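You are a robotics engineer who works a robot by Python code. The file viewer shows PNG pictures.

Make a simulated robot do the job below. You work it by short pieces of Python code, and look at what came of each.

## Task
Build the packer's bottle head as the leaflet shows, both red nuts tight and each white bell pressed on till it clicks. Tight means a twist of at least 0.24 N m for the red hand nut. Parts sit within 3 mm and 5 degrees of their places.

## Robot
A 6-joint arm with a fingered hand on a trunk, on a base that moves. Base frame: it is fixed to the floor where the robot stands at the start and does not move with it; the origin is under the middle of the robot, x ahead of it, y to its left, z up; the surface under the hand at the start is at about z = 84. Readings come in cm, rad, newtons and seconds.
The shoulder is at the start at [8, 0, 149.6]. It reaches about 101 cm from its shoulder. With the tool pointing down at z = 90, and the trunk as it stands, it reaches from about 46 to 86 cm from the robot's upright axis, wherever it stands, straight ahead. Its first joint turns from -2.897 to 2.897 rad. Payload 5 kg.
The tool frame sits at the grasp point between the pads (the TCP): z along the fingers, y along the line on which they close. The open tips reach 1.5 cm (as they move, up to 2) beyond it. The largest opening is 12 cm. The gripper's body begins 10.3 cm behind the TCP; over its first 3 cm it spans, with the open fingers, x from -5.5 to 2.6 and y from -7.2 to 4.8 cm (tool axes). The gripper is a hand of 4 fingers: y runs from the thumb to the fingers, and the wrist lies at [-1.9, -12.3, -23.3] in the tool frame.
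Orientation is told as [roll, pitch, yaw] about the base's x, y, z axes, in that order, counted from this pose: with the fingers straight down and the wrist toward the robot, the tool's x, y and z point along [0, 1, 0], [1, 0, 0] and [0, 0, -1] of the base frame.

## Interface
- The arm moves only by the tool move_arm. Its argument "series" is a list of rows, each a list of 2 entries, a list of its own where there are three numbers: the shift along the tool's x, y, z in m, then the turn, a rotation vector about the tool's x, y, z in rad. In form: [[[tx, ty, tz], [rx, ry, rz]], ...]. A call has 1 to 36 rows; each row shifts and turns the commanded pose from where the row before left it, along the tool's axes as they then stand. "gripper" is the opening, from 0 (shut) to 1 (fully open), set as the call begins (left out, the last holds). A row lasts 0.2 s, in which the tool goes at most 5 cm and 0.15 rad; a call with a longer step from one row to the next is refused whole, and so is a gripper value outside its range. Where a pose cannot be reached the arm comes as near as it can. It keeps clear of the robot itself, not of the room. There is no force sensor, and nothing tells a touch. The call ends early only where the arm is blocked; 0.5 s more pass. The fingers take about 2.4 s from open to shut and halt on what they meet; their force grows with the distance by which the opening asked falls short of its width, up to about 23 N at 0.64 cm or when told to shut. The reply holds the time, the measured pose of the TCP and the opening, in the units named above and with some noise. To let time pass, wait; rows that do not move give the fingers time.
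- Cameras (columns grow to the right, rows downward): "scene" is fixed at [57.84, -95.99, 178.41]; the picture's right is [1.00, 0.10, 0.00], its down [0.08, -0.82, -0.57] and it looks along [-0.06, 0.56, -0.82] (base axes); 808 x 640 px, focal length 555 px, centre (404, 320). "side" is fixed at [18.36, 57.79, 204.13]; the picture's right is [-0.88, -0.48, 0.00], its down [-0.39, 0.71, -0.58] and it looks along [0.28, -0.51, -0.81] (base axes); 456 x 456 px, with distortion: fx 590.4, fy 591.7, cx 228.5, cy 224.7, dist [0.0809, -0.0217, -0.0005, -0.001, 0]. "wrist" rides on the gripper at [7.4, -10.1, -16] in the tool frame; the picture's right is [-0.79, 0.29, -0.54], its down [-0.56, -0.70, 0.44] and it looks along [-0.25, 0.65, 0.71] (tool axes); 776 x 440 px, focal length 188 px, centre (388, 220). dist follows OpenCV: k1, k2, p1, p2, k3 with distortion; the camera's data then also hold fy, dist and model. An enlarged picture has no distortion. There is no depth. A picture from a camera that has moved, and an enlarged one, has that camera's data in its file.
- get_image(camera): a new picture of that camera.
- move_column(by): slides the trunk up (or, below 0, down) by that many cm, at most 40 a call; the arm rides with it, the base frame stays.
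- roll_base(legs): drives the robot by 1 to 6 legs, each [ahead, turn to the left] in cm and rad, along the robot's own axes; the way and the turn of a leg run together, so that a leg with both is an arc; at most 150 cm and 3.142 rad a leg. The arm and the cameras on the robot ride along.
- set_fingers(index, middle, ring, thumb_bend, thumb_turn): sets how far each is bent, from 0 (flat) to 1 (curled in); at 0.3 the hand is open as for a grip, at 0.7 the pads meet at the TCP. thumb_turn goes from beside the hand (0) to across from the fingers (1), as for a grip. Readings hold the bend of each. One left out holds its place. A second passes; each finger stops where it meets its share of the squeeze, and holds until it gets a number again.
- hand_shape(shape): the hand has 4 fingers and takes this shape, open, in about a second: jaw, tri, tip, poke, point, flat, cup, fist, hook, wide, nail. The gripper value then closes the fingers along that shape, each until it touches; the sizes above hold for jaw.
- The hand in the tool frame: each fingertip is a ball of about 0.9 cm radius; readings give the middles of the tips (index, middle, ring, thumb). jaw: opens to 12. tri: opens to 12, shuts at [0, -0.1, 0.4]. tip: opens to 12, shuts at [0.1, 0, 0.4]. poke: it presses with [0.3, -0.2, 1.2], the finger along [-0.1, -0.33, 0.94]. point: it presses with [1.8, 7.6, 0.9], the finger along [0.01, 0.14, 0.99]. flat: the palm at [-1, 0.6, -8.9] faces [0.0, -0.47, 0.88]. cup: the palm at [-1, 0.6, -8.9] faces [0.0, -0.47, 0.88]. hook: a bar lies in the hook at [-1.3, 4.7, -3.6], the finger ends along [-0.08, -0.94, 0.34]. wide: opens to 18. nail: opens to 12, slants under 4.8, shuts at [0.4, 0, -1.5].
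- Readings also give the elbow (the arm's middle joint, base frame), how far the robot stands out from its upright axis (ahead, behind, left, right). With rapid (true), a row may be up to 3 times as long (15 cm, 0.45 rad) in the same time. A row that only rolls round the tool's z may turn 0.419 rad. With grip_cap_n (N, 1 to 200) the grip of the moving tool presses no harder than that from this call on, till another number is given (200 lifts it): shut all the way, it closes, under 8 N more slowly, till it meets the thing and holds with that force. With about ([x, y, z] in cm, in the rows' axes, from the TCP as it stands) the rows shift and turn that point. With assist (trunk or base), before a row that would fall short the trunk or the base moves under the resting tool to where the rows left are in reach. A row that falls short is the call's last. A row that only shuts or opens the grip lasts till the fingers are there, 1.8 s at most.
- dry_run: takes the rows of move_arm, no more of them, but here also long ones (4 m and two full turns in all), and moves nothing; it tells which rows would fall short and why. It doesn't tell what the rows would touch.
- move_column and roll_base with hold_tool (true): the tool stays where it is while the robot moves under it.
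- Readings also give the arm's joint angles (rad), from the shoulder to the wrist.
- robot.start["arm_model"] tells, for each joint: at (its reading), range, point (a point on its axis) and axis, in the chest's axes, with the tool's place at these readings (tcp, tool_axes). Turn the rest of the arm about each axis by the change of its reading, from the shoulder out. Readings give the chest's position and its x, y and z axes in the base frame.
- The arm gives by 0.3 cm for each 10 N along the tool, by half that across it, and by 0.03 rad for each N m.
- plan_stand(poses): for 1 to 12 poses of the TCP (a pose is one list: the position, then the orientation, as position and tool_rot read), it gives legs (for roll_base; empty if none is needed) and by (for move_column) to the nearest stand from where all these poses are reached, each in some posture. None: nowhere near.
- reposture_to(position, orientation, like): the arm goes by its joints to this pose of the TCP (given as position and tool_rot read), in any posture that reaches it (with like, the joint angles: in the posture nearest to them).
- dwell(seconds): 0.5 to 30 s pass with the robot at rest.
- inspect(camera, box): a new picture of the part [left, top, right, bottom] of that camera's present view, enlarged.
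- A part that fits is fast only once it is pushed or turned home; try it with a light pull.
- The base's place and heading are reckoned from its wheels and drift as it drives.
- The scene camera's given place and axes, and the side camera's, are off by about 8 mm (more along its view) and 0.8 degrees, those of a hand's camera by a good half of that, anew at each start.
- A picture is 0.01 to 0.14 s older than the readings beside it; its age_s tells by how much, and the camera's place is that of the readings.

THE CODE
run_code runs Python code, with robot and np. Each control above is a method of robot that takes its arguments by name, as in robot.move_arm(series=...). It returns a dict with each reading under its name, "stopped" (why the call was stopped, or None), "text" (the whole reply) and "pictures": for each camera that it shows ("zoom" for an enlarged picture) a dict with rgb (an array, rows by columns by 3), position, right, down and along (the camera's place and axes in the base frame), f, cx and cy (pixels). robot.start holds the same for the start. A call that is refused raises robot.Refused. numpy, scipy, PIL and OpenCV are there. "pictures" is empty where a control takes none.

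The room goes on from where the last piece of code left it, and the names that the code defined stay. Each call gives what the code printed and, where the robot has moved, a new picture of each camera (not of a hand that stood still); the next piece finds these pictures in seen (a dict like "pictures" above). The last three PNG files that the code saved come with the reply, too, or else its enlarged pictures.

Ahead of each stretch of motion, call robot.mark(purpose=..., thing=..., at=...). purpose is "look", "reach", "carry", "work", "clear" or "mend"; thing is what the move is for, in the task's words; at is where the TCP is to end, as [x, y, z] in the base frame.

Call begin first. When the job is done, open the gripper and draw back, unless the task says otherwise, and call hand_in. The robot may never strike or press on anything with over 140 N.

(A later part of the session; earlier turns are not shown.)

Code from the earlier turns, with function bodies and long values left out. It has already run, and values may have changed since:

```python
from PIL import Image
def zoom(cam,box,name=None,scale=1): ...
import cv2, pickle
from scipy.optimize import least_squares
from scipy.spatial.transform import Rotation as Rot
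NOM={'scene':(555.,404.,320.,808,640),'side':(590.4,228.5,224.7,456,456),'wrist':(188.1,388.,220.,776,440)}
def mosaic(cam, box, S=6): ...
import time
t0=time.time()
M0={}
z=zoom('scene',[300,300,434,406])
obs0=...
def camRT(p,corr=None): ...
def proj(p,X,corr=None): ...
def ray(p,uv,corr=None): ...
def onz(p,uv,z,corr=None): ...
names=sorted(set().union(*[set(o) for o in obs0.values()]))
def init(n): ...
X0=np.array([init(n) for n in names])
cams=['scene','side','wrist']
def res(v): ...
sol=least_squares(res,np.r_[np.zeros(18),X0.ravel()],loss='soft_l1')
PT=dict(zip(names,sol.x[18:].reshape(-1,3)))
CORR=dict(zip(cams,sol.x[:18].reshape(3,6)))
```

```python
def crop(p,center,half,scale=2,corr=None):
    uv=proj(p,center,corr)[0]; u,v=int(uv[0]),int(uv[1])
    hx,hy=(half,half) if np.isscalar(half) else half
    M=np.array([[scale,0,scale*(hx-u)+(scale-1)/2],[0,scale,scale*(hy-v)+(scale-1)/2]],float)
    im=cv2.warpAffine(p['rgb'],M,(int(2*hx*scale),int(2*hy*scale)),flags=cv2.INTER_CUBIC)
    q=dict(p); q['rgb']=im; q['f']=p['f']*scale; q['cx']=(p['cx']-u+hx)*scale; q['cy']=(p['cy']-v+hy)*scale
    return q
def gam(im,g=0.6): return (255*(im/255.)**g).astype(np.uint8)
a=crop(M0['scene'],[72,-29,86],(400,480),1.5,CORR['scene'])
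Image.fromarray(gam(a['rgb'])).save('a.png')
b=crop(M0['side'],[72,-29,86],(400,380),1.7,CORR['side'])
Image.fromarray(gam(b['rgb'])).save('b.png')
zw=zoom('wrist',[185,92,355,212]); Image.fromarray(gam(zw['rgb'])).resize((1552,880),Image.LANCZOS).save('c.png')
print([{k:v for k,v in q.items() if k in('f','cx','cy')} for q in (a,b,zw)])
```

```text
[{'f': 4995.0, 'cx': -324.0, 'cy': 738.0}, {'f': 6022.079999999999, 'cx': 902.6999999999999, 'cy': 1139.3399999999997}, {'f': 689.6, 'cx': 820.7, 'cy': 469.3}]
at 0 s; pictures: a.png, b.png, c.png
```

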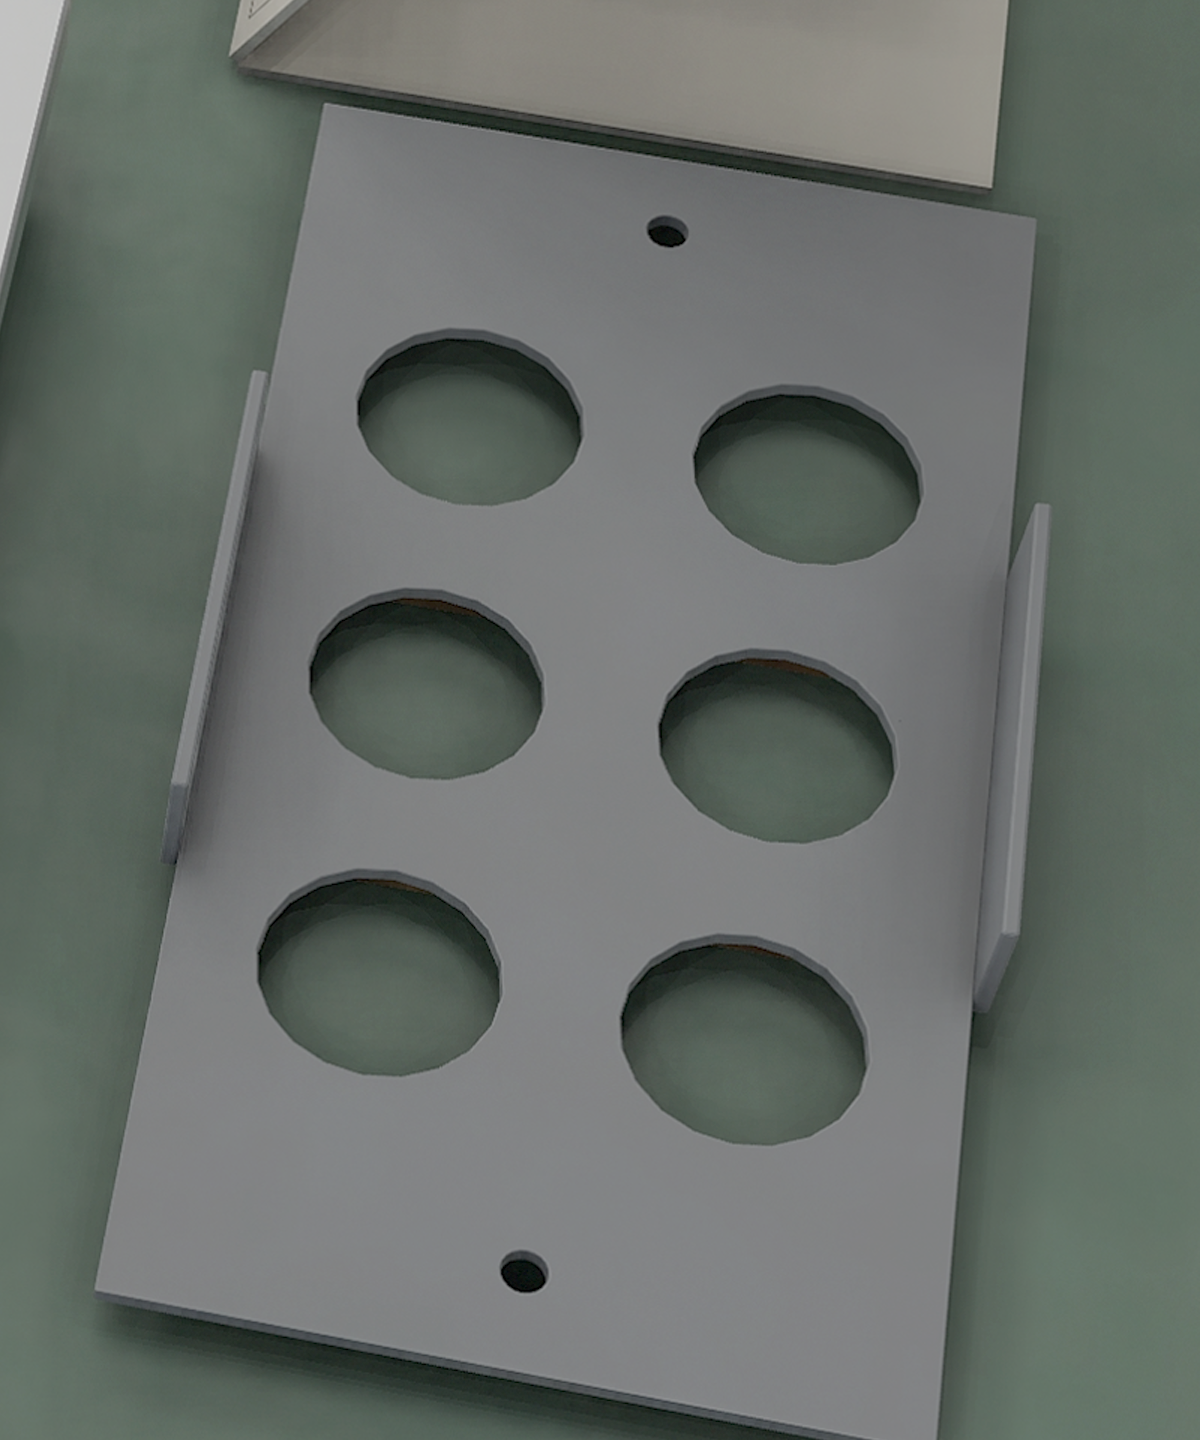

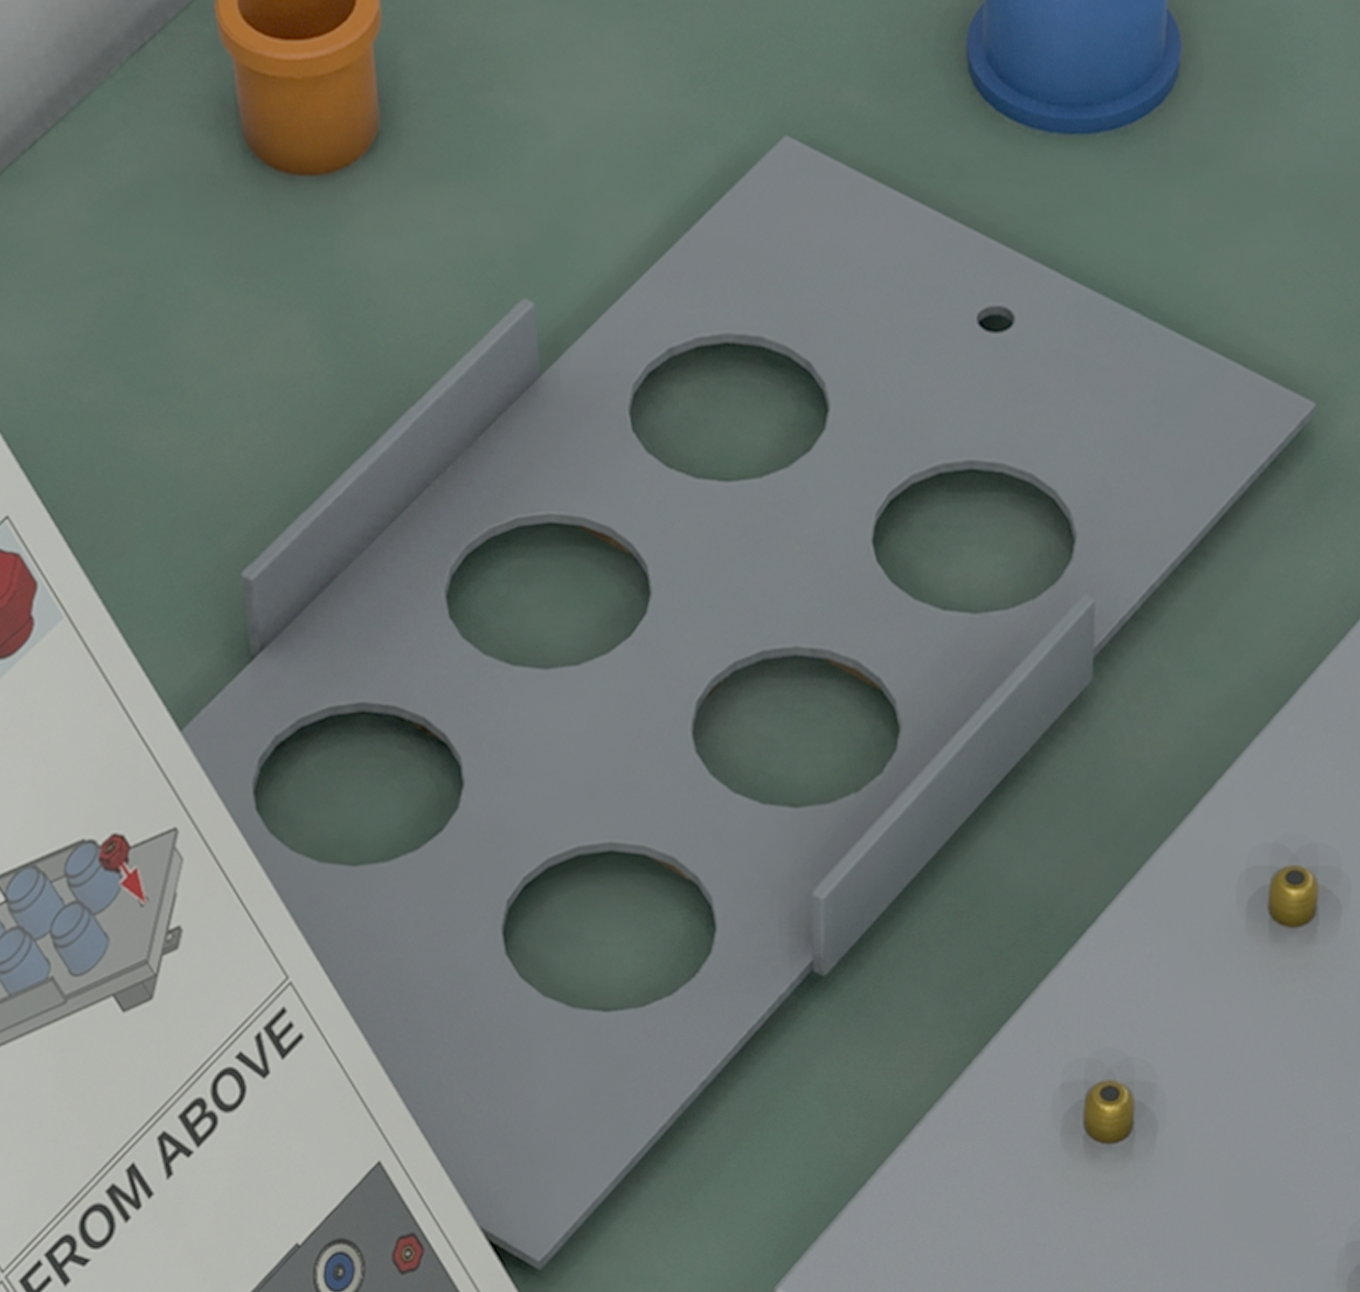

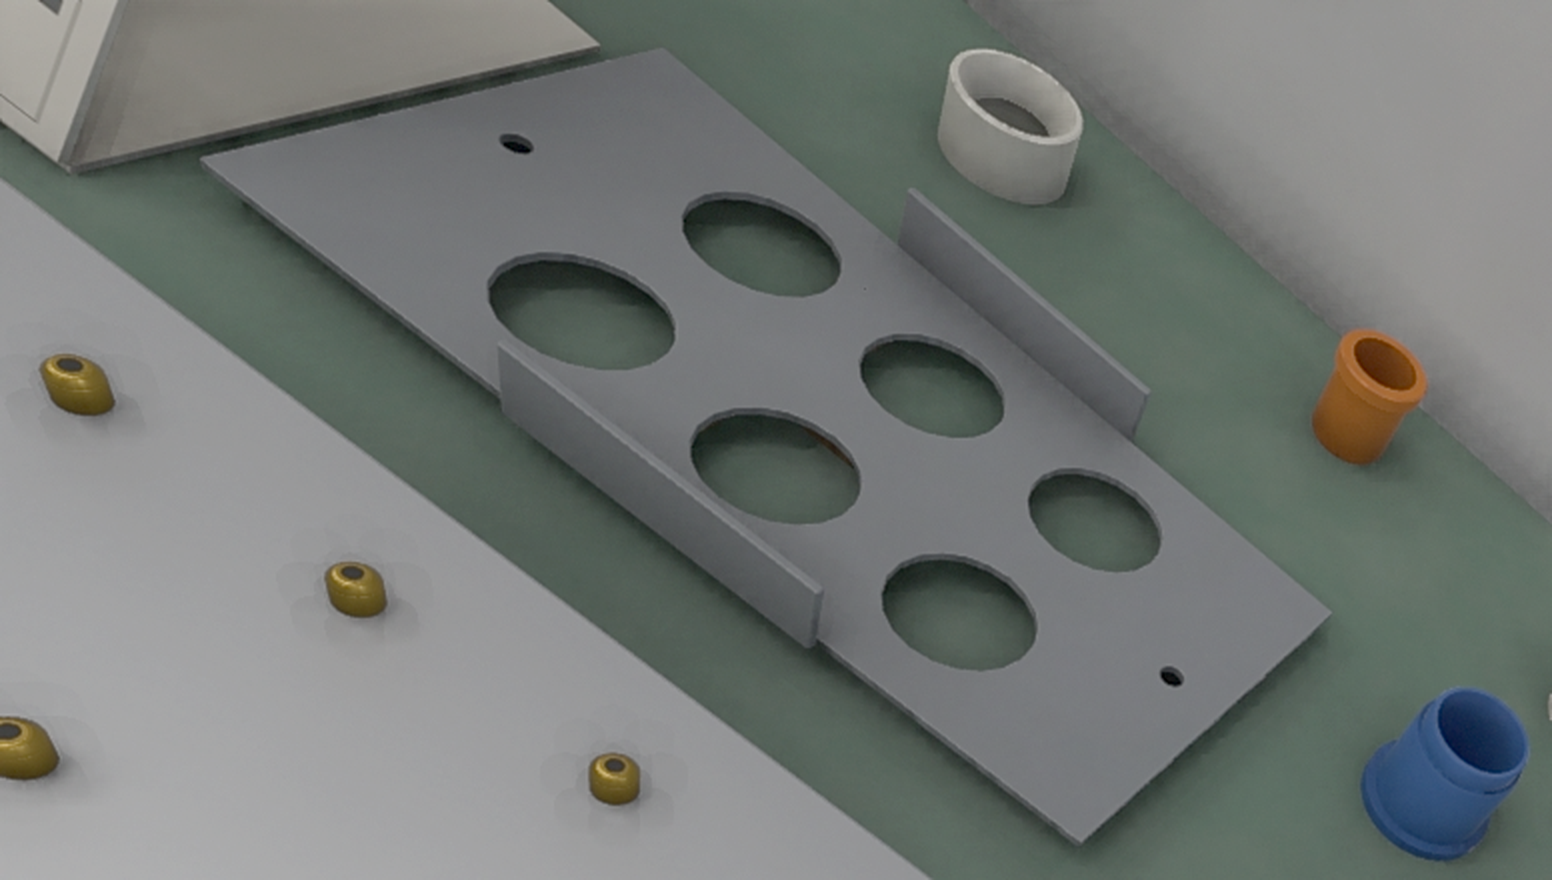

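```python
from scipy.ndimage import map_coordinates, gaussian_filter
def circ(c,r,z,a0=0,a1=2*np.pi,n=60):
    a=np.linspace(a0,a1,n); return np.stack([c[0]+r*np.cos(a),c[1]+r*np.sin(a),np.full(n,z)],1)
def draw(p,curves,corr=None,col=(255,255,0),im=None):
    im=p['rgb'].copy() if im is None else im
    for X in curves:
        uv=proj(p,X,corr)-0.5
        cv2.polylines(im,[np.round(uv*16).astype(np.int32)],False,col,1,cv2.LINE_AA,4)
    return im
ZT=84.06
tiles=[]
prof={'b':[(2.2,6.0),(1.95,6.0),(2.4,4.8),(2.85,0.5),(2.85,0)],'o':[(2.2,5.2),(1.6,5.2),(2.2,4.5),(1.9,0)],'w':[(2.7,3.7),(2.7,0),(1.7,2.2)],'n':[(0.7,2.55),(1.65,2.5),(1.65,1.0),(1.0,0)]}
for n in ['b5','o5','w5','n2']:
    q=crop(M0['scene'],[*PT[n][:2],(PT[n][2]+ZT)/2],(85,110),4,CORR['scene']); q['rgb']=gam(q['rgb'])
    tiles.append(draw(q,[circ(PT[n],r,ZT+h) for r,h in prof[n[0]]],CORR['scene']))
Image.fromarray(np.hstack(tiles[:2])).save('a.png');Image.fromarray(np.hstack(tiles[2:])).save('b.png')
def tri(obs):
    A=np.zeros((3,3));b=np.zeros(3)
    for p,uv,corr in obs:
        c,d=ray(p,uv,corr); P=np.eye(3)-np.outer(d,d); A+=P; b+=P@c
    X=np.linalg.solve(A,b); return X
for ua,ub in [((252,371),(825,897)),((171,783),(1094,604)),((1050,505),(242,574)),((1018,934),(525,298)),((163,862),(1092,676))]:
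    print(tri([(a,ua,CORR['scene']),(b,ub,CORR['side'])]))
```

```text
[ 63.614 -21.82   88.623]
[ 62.325 -33.509  88.492]
[ 81.795 -23.746  88.616]
[ 80.489 -35.553  88.623]
[ 62.382 -33.615  85.541]
at 0 s; pictures: a.png, b.png
```

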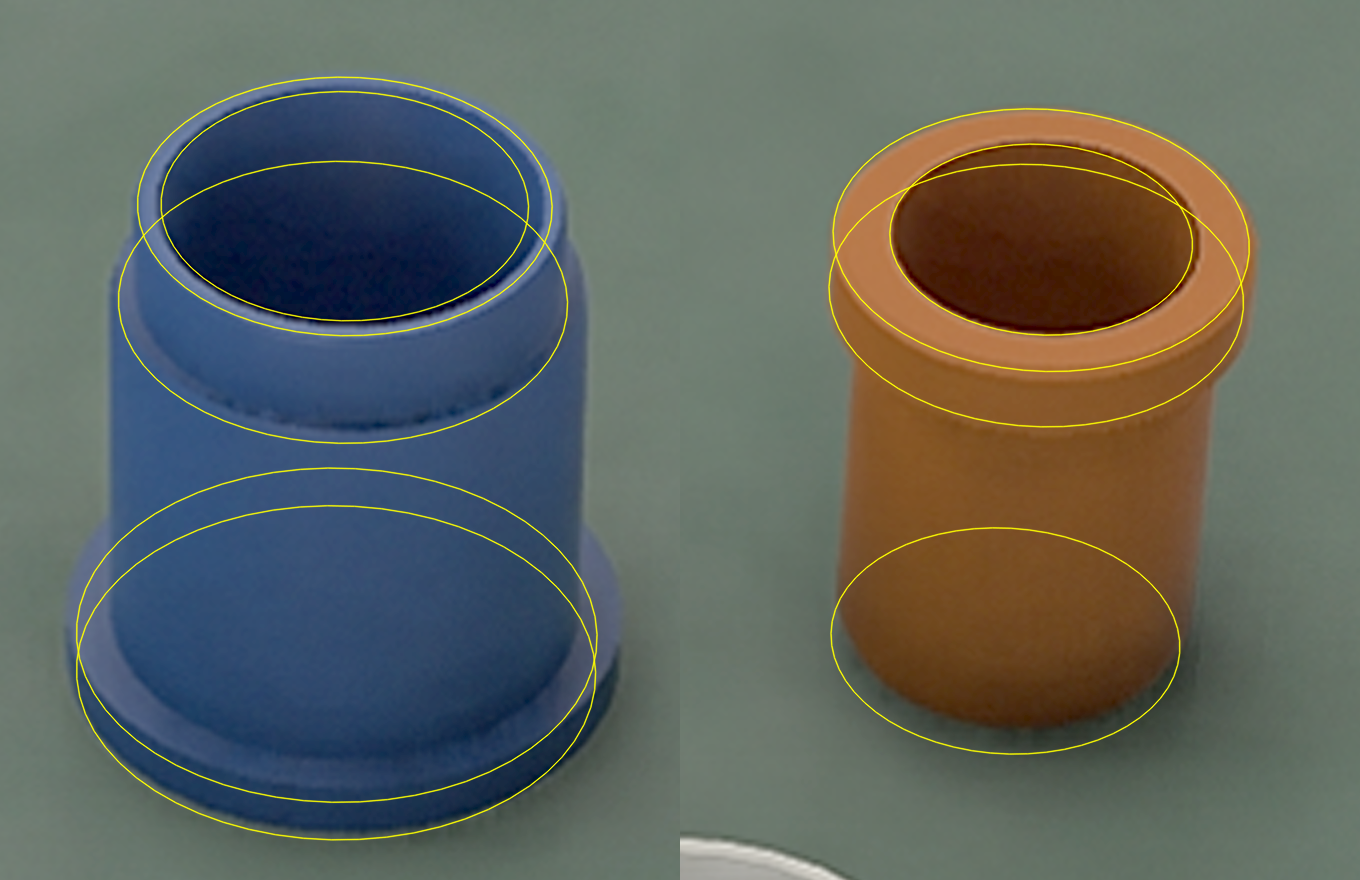

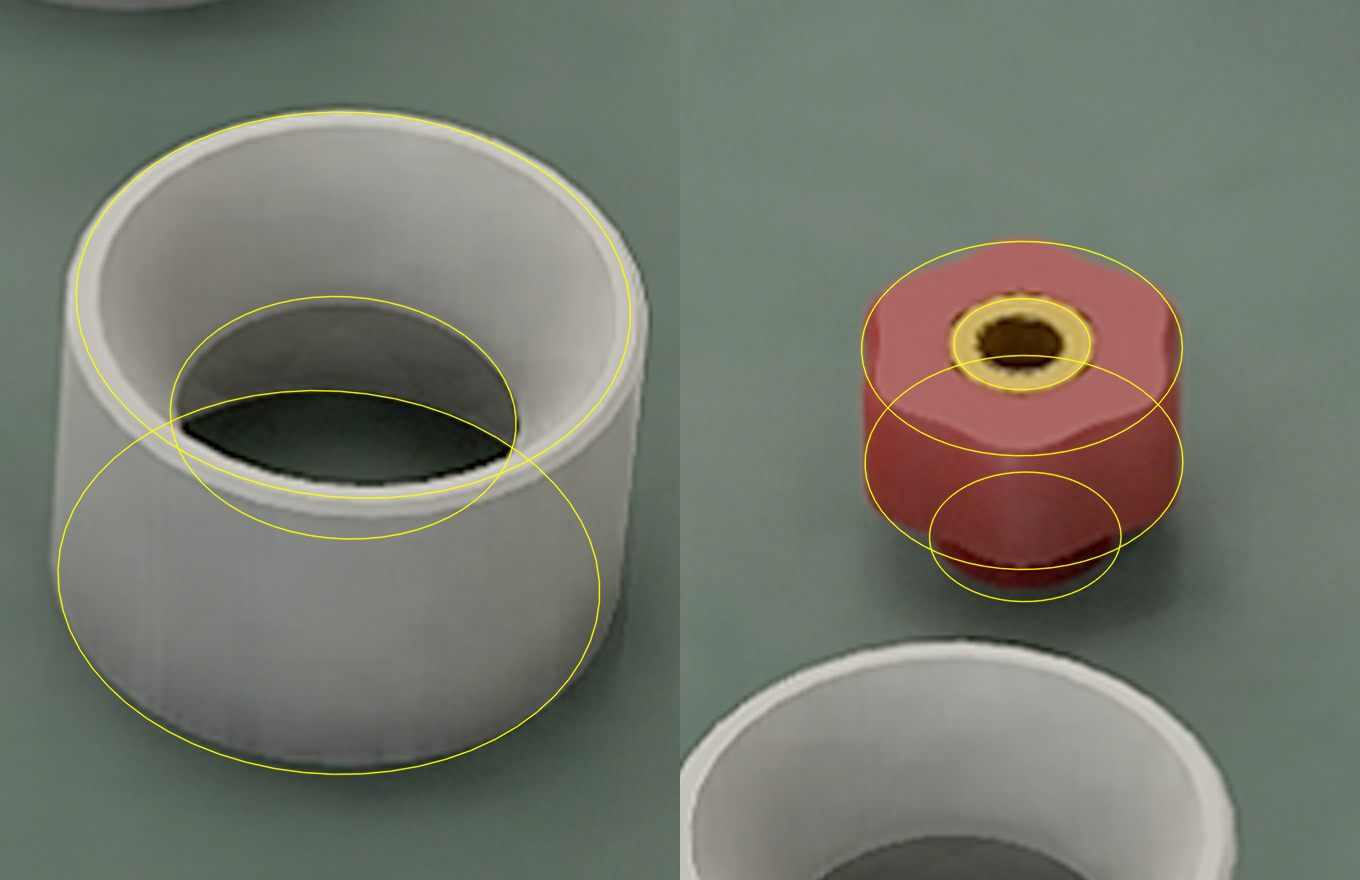

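```python
def prep(p,sig=1.0):
    if '_s' not in p: p['_s']=np.stack([gaussian_filter(gam(p['rgb'],0.7)[...,k].astype(np.float32),sig) for k in range(3)])
    return p['_s']
def edges(p,X,corr,w=5,ming=2.0,sign=None):
    # X: polyline points; returns index, edge point, normal, strength
    S=prep(p); uv=proj(p,X,corr); t=np.gradient(uv,axis=0); t/=np.linalg.norm(t,axis=1)[:,None]+1e-9; n=np.stack([t[:,1],-t[:,0]],1)
    s=np.arange(-w-1,w+1.01,0.25); P=uv[:,None]+s[None,:,None]*n[:,None]
    V=np.stack([map_coordinates(S[k],[P[...,1]-0.5,P[...,0]-0.5],order=1,mode='nearest') for k in range(3)],-1)
    D=(V[:,4:]-V[:,:-4]); G=np.linalg.norm(D,axis=-1); ss=s[2:-2]
    G2=G*np.exp(-0.5*(ss/(1.2*w))**2)
    j=G2.argmax(1); ok=(j>2)&(j<len(ss)-3)&(G[np.arange(len(j)),j]>ming)
    H,W=S.shape[1:]; ok&=(uv[:,0]>w)&(uv[:,0]<W-w)&(uv[:,1]>w)&(uv[:,1]<H-w)
    off=np.zeros(len(j))
    for i in np.where(ok)[0]:
        lo,hi=max(0,j[i]-4),j[i]+5; g=np.clip(G[i,lo:hi]-0.6*G[i,j[i]],0,None); off[i]=(g*ss[lo:hi]).sum()/g.sum()
    idx=np.where(ok)[0]
    return idx,(uv+off[:,None]*n)[idx],n[idx]
def arc(c,r,z,cp,a0,a1,n=24):
    # angles (deg) counted from the direction toward the camera
    b=np.arctan2(cp[1]-c[1],cp[0]-c[0]); return circ(c,r,z,b+np.radians(a0),b+np.radians(a1),n)
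def seg(A,B,n=24,m=0.05): return np.array(A)+np.linspace(m,1-m,n)[:,None]*(np.array(B)-np.array(A))
def side_line(c,r,z0,z1,cp,sg,n=10):
    d=np.hypot(cp[0]-c[0],cp[1]-c[1]); a=np.arctan2(cp[1]-c[1],cp[0]-c[0])+sg*np.arccos(min(r/d,1))
    return seg([c[0]+r*np.cos(a),c[1]+r*np.sin(a),z0],[c[0]+r*np.cos(a),c[1]+r*np.sin(a),z1],n,0)
def loc(c,th,u,v,z): return np.array([c[0]+u*np.cos(th)-v*np.sin(th),c[1]+u*np.sin(th)+v*np.cos(th),z])
G=dict(zt=84.3,bh=5.75,bi=2.05,bo=2.3,bb=2.53,bf=3.03,oh=5.0,oi=1.62,oo=2.25,ob=1.95,wh=3.5,wo=2.8,wi=2.55,nh=2.35,nr=0.72,
  Bx=49.28,By=-26.17,Bth=-0.108,Bw=15.3,Bl=32.7,Bz=89.055,pitch=7.97,Nz=90.38,Nr=0.22,
  Px=72.07,Py=-28.7,Pth=-0.11,Pw=17.48,Pl=34.2,Pz=85.77,Hr=2.65,hr=0.48,Sd=14.74)
parts=[k+str(i) for k in 'bow' for i in range(1,7)]+['n1','n2']
for n in parts: G[n+'x'],G[n+'y']=PT[n][:2]
for c in cams:
    for i in range(6): G[c+str(i)]=CORR[c][i]
def cg(G,c): return np.array([G[c+str(i)] for i in range(6)])
def part_curves(k,c,z0,G,cp):
    if k=='b': return [arc(c,G['bi'],z0+G['bh'],cp,-180,170,36),arc(c,G['bo'],z0+G['bh']-0.05,cp,120,240,14),arc(c,G['bf'],z0+0.03,cp,-80,80,20)]
    if k=='o': return [arc(c,G['oi'],z0+G['oh'],cp,-180,170,36),arc(c,G['oo'],z0+G['oh']-0.05,cp,100,260,20)]
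    if k=='w': return [arc(c,G['wo'],z0+G['wh']-0.08,cp,100,260,24),arc(c,G['wi'],z0+G['wh'],cp,-45,45,12),arc(c,G['wo'],z0+0.03,cp,-80,80,24)]
    if k=='n': return [arc(c,G['nr'],z0+G['nh'],cp,-180,160,18)]
skip={'scene':[],'side':['w3','b6','o6'],'wrist':['b5','o2','o3','o5','o6','w1','w4','w6','n2','n1']}
def curves0(G,cam):
    cp=M0[cam]['position']; out=[]
    for n in parts:
        if n in skip[cam]: continue
        out+=part_curves(n[0],(G[n+'x'],G[n+'y']),G['zt'],G,cp)
    B=lambda u,v,z=None: loc((G['Bx'],G['By']),G['Bth'],u,v,G['Bz'] if z is None else z)
    P=lambda u,v,z=None: loc((G['Px'],G['Py']),G['Pth'],u,v,G['Pz'] if z is None else z)
    w,l=G['Bw']/2,G['Bl']/2
    if cam=='scene': out+=[seg(B(-w,l),B(-w,-4)),seg(B(-w,l),B(-2,l),10),seg(B(2,l),B(w,l),10)]
    if cam=='side': out+=[seg(B(w,l),B(w,-l)),seg(B(w,-l),B(2,-l),10),seg(B(-2,-l),B(-w,-l),10)]
    if cam=='wrist': out+=[seg(B(w,l),B(w,-l)),seg(B(-w,l),B(-3,l),10),seg(B(3,l),B(w,l),10)]
    w,l=G['Pw']/2,G['Pl']/2
    if cam=='scene': out+=[seg(P(-w,l),P(w,l)),seg(P(w,l),P(w,9),10),seg(P(w,-7),P(w,-l),10)]
    if cam=='side': out+=[seg(P(-w,-l),P(w,-l)),seg(P(w,-7),P(w,-l),10)]
    if cam=='wrist': out+=[seg(P(-w,l),P(w,l)),seg(P(w,l),P(w,9),10),seg(P(w,-7),P(w,-l),10)]
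    for i in (-.5,.5):
        for j in (-1,0,1):
            out+=[arc(P(i*G['pitch'],j*G['pitch']),G['Hr'],G['Pz'],cp,-70,70,16)]
            out+=[arc(B(i*G['pitch'],j*G['pitch']),G['Nr'],G['Nz'],cp,-180,150,12)]
    for j in (-1,1):
        if cam=='side' and j==1: continue
        out+=[arc(P(0,j*G['Sd']),G['hr'],G['Pz'],cp,-80,80,10)]
    return out
def edgefit(G,free,views,curvef,prior=None,ws=(7,4,3),verbose=True,fs=0.5):
    # views: dict name -> (picture, corr function of G)
    G=dict(G)
    for w in ws:
        E={v:[edges(p,X,cf(G),w) for X in curvef(G,v)] for v,(p,cf) in views.items()}
        def res(x):
            g=dict(G); g.update(zip(free,x)); r=[]
            for v,(p,cf) in views.items():
                cs=curvef(g,v); X=np.vstack([X[e[0]] for X,e in zip(cs,E[v])])
                if len(X): r.append(((proj(p,X,cf(g))-np.vstack([e[1] for e in E[v]]))*np.vstack([e[2] for e in E[v]])).sum(1))
            if prior: r.append(np.array(prior(g)))
            return np.concatenate(r)
        s=least_squares(res,[G[k] for k in free],loss='soft_l1',f_scale=fs,x_scale='jac',max_nfev=12)
        G.update(zip(free,s.x))
        if verbose: print(w,len(s.fun),'median',np.median(abs(s.fun)).round(3),'rms',np.sqrt(np.mean(s.fun**2)).round(3))
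    return G,s
def prior0(g):
    r=[]
    for c in cams:
        s=0.55 if c=='wrist' else 1; v=cg(g,c); r+=list(0.5*v[:3]/(0.6*s))+list(0.5*v[3:]/(0.009*s))
    return r
views={c:(M0[c],(lambda g,c=c:cg(g,c))) for c in cams}
t0=time.time()
G1,s=edgefit(G,list(G),views,curves0,prior0); print(time.time()-t0)
print({k:round(float(v),3) for k,v in G1.items()})
for c,n in zip(cams,'abc'):
    im=draw(M0[c],curves0(G1,c),cg(G1,c)); Image.fromarray(im).save('fit_'+c+'.png')
Image.open('fit_scene.png').crop((600,700,2200,2400)).save('a.png')
```

```text
7 3481 median 0.601 rms 1.524
4 3507 median 0.217 rms 0.785
3 3564 median 0.146 rms 0.478
46.689587354660034
{'zt': 84.427, 'bh': 5.823, 'bi': 2.05, 'bo': 2.261, 'bb': -208640.148, 'bf': 3.012, 'oh': 5.011, 'oi': 1.629, 'oo': 2.221, 'ob': 37726.983, 'wh': 3.468, 'wo': 2.817, 'wi': 2.522, 'nh': 2.429, 'nr': 0.733, 'Bx': 49.364, 'By': -25.926, 'Bth': -0.112, 'Bw': 15.256, 'Bl': 32.587, 'Bz': 89.459, 'pitch': 7.96, 'Nz': 90.641, 'Nr': 0.235, 'Px': 72.099, 'Py': -28.471, 'Pth': -0.111, 'Pw': 17.482, 'Pl': 34.226, 'Pz': 86.035, 'Hr': 2.669, 'hr': 0.49, 'Sd': 14.727, 'b1x': 40.664, 'b1y': -52.65, 'b2x': 55.845, 'b2y': -52.22, 'b3x': 74.059, 'b3y': -54.443, 'b4x': 58.831, 'b4y': -71.508, 'b5x': 47.258, 'b5y': 24.004, 'b6x': 94.879, 'b6y': -4.419, 'o1x': 55.528, 'o1y': -61.705, 'o2x': 47.847, 'o2y': -77.537, 'o3x': 76.027, 'o3y': -68.642, 'o4x': 91.418, 'o4y': -41.551, 'o5x': 57.538, 'o5y': 23.088, 'o6x': 90.023, 'o6y': 9.819, 'w1x': 37.954, 'w1y': -69.711, 'w2x': 85.229, 'w2y': -59.851, 'w3x': 92.433, 'w3y': -21.72, 'w4x': 43.799, 'w4y': 2.672, 'w5x': 57.444, 'w5y': 1.591, 'w6x': 54.532, 'w6y': 12.196, 'n1x': 64.537, 'n1y': -61.664, 'n2x': 43.508, 'n2y': 11.109, 'scene0': -0.097, 'scene1': 0.028, 'scene2': 0.253, 'scene3': -0.012, 'scene4':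 0.0, 'scene5': 0.007, 'side0': 0.294, 'side1': 0.025, 'side2': -0.201, 'side3': -0.007, 'side4': -0.002, 'side5': 0.001, 'wrist0': 0.005, 'wrist1': -0.557, 'wrist2': 0.17, 'wrist3': 0.005, 'wrist4': 0.004, 'wrist5': -0.005}
at 0 s; pictures: fit_wrist.png, a.png
```

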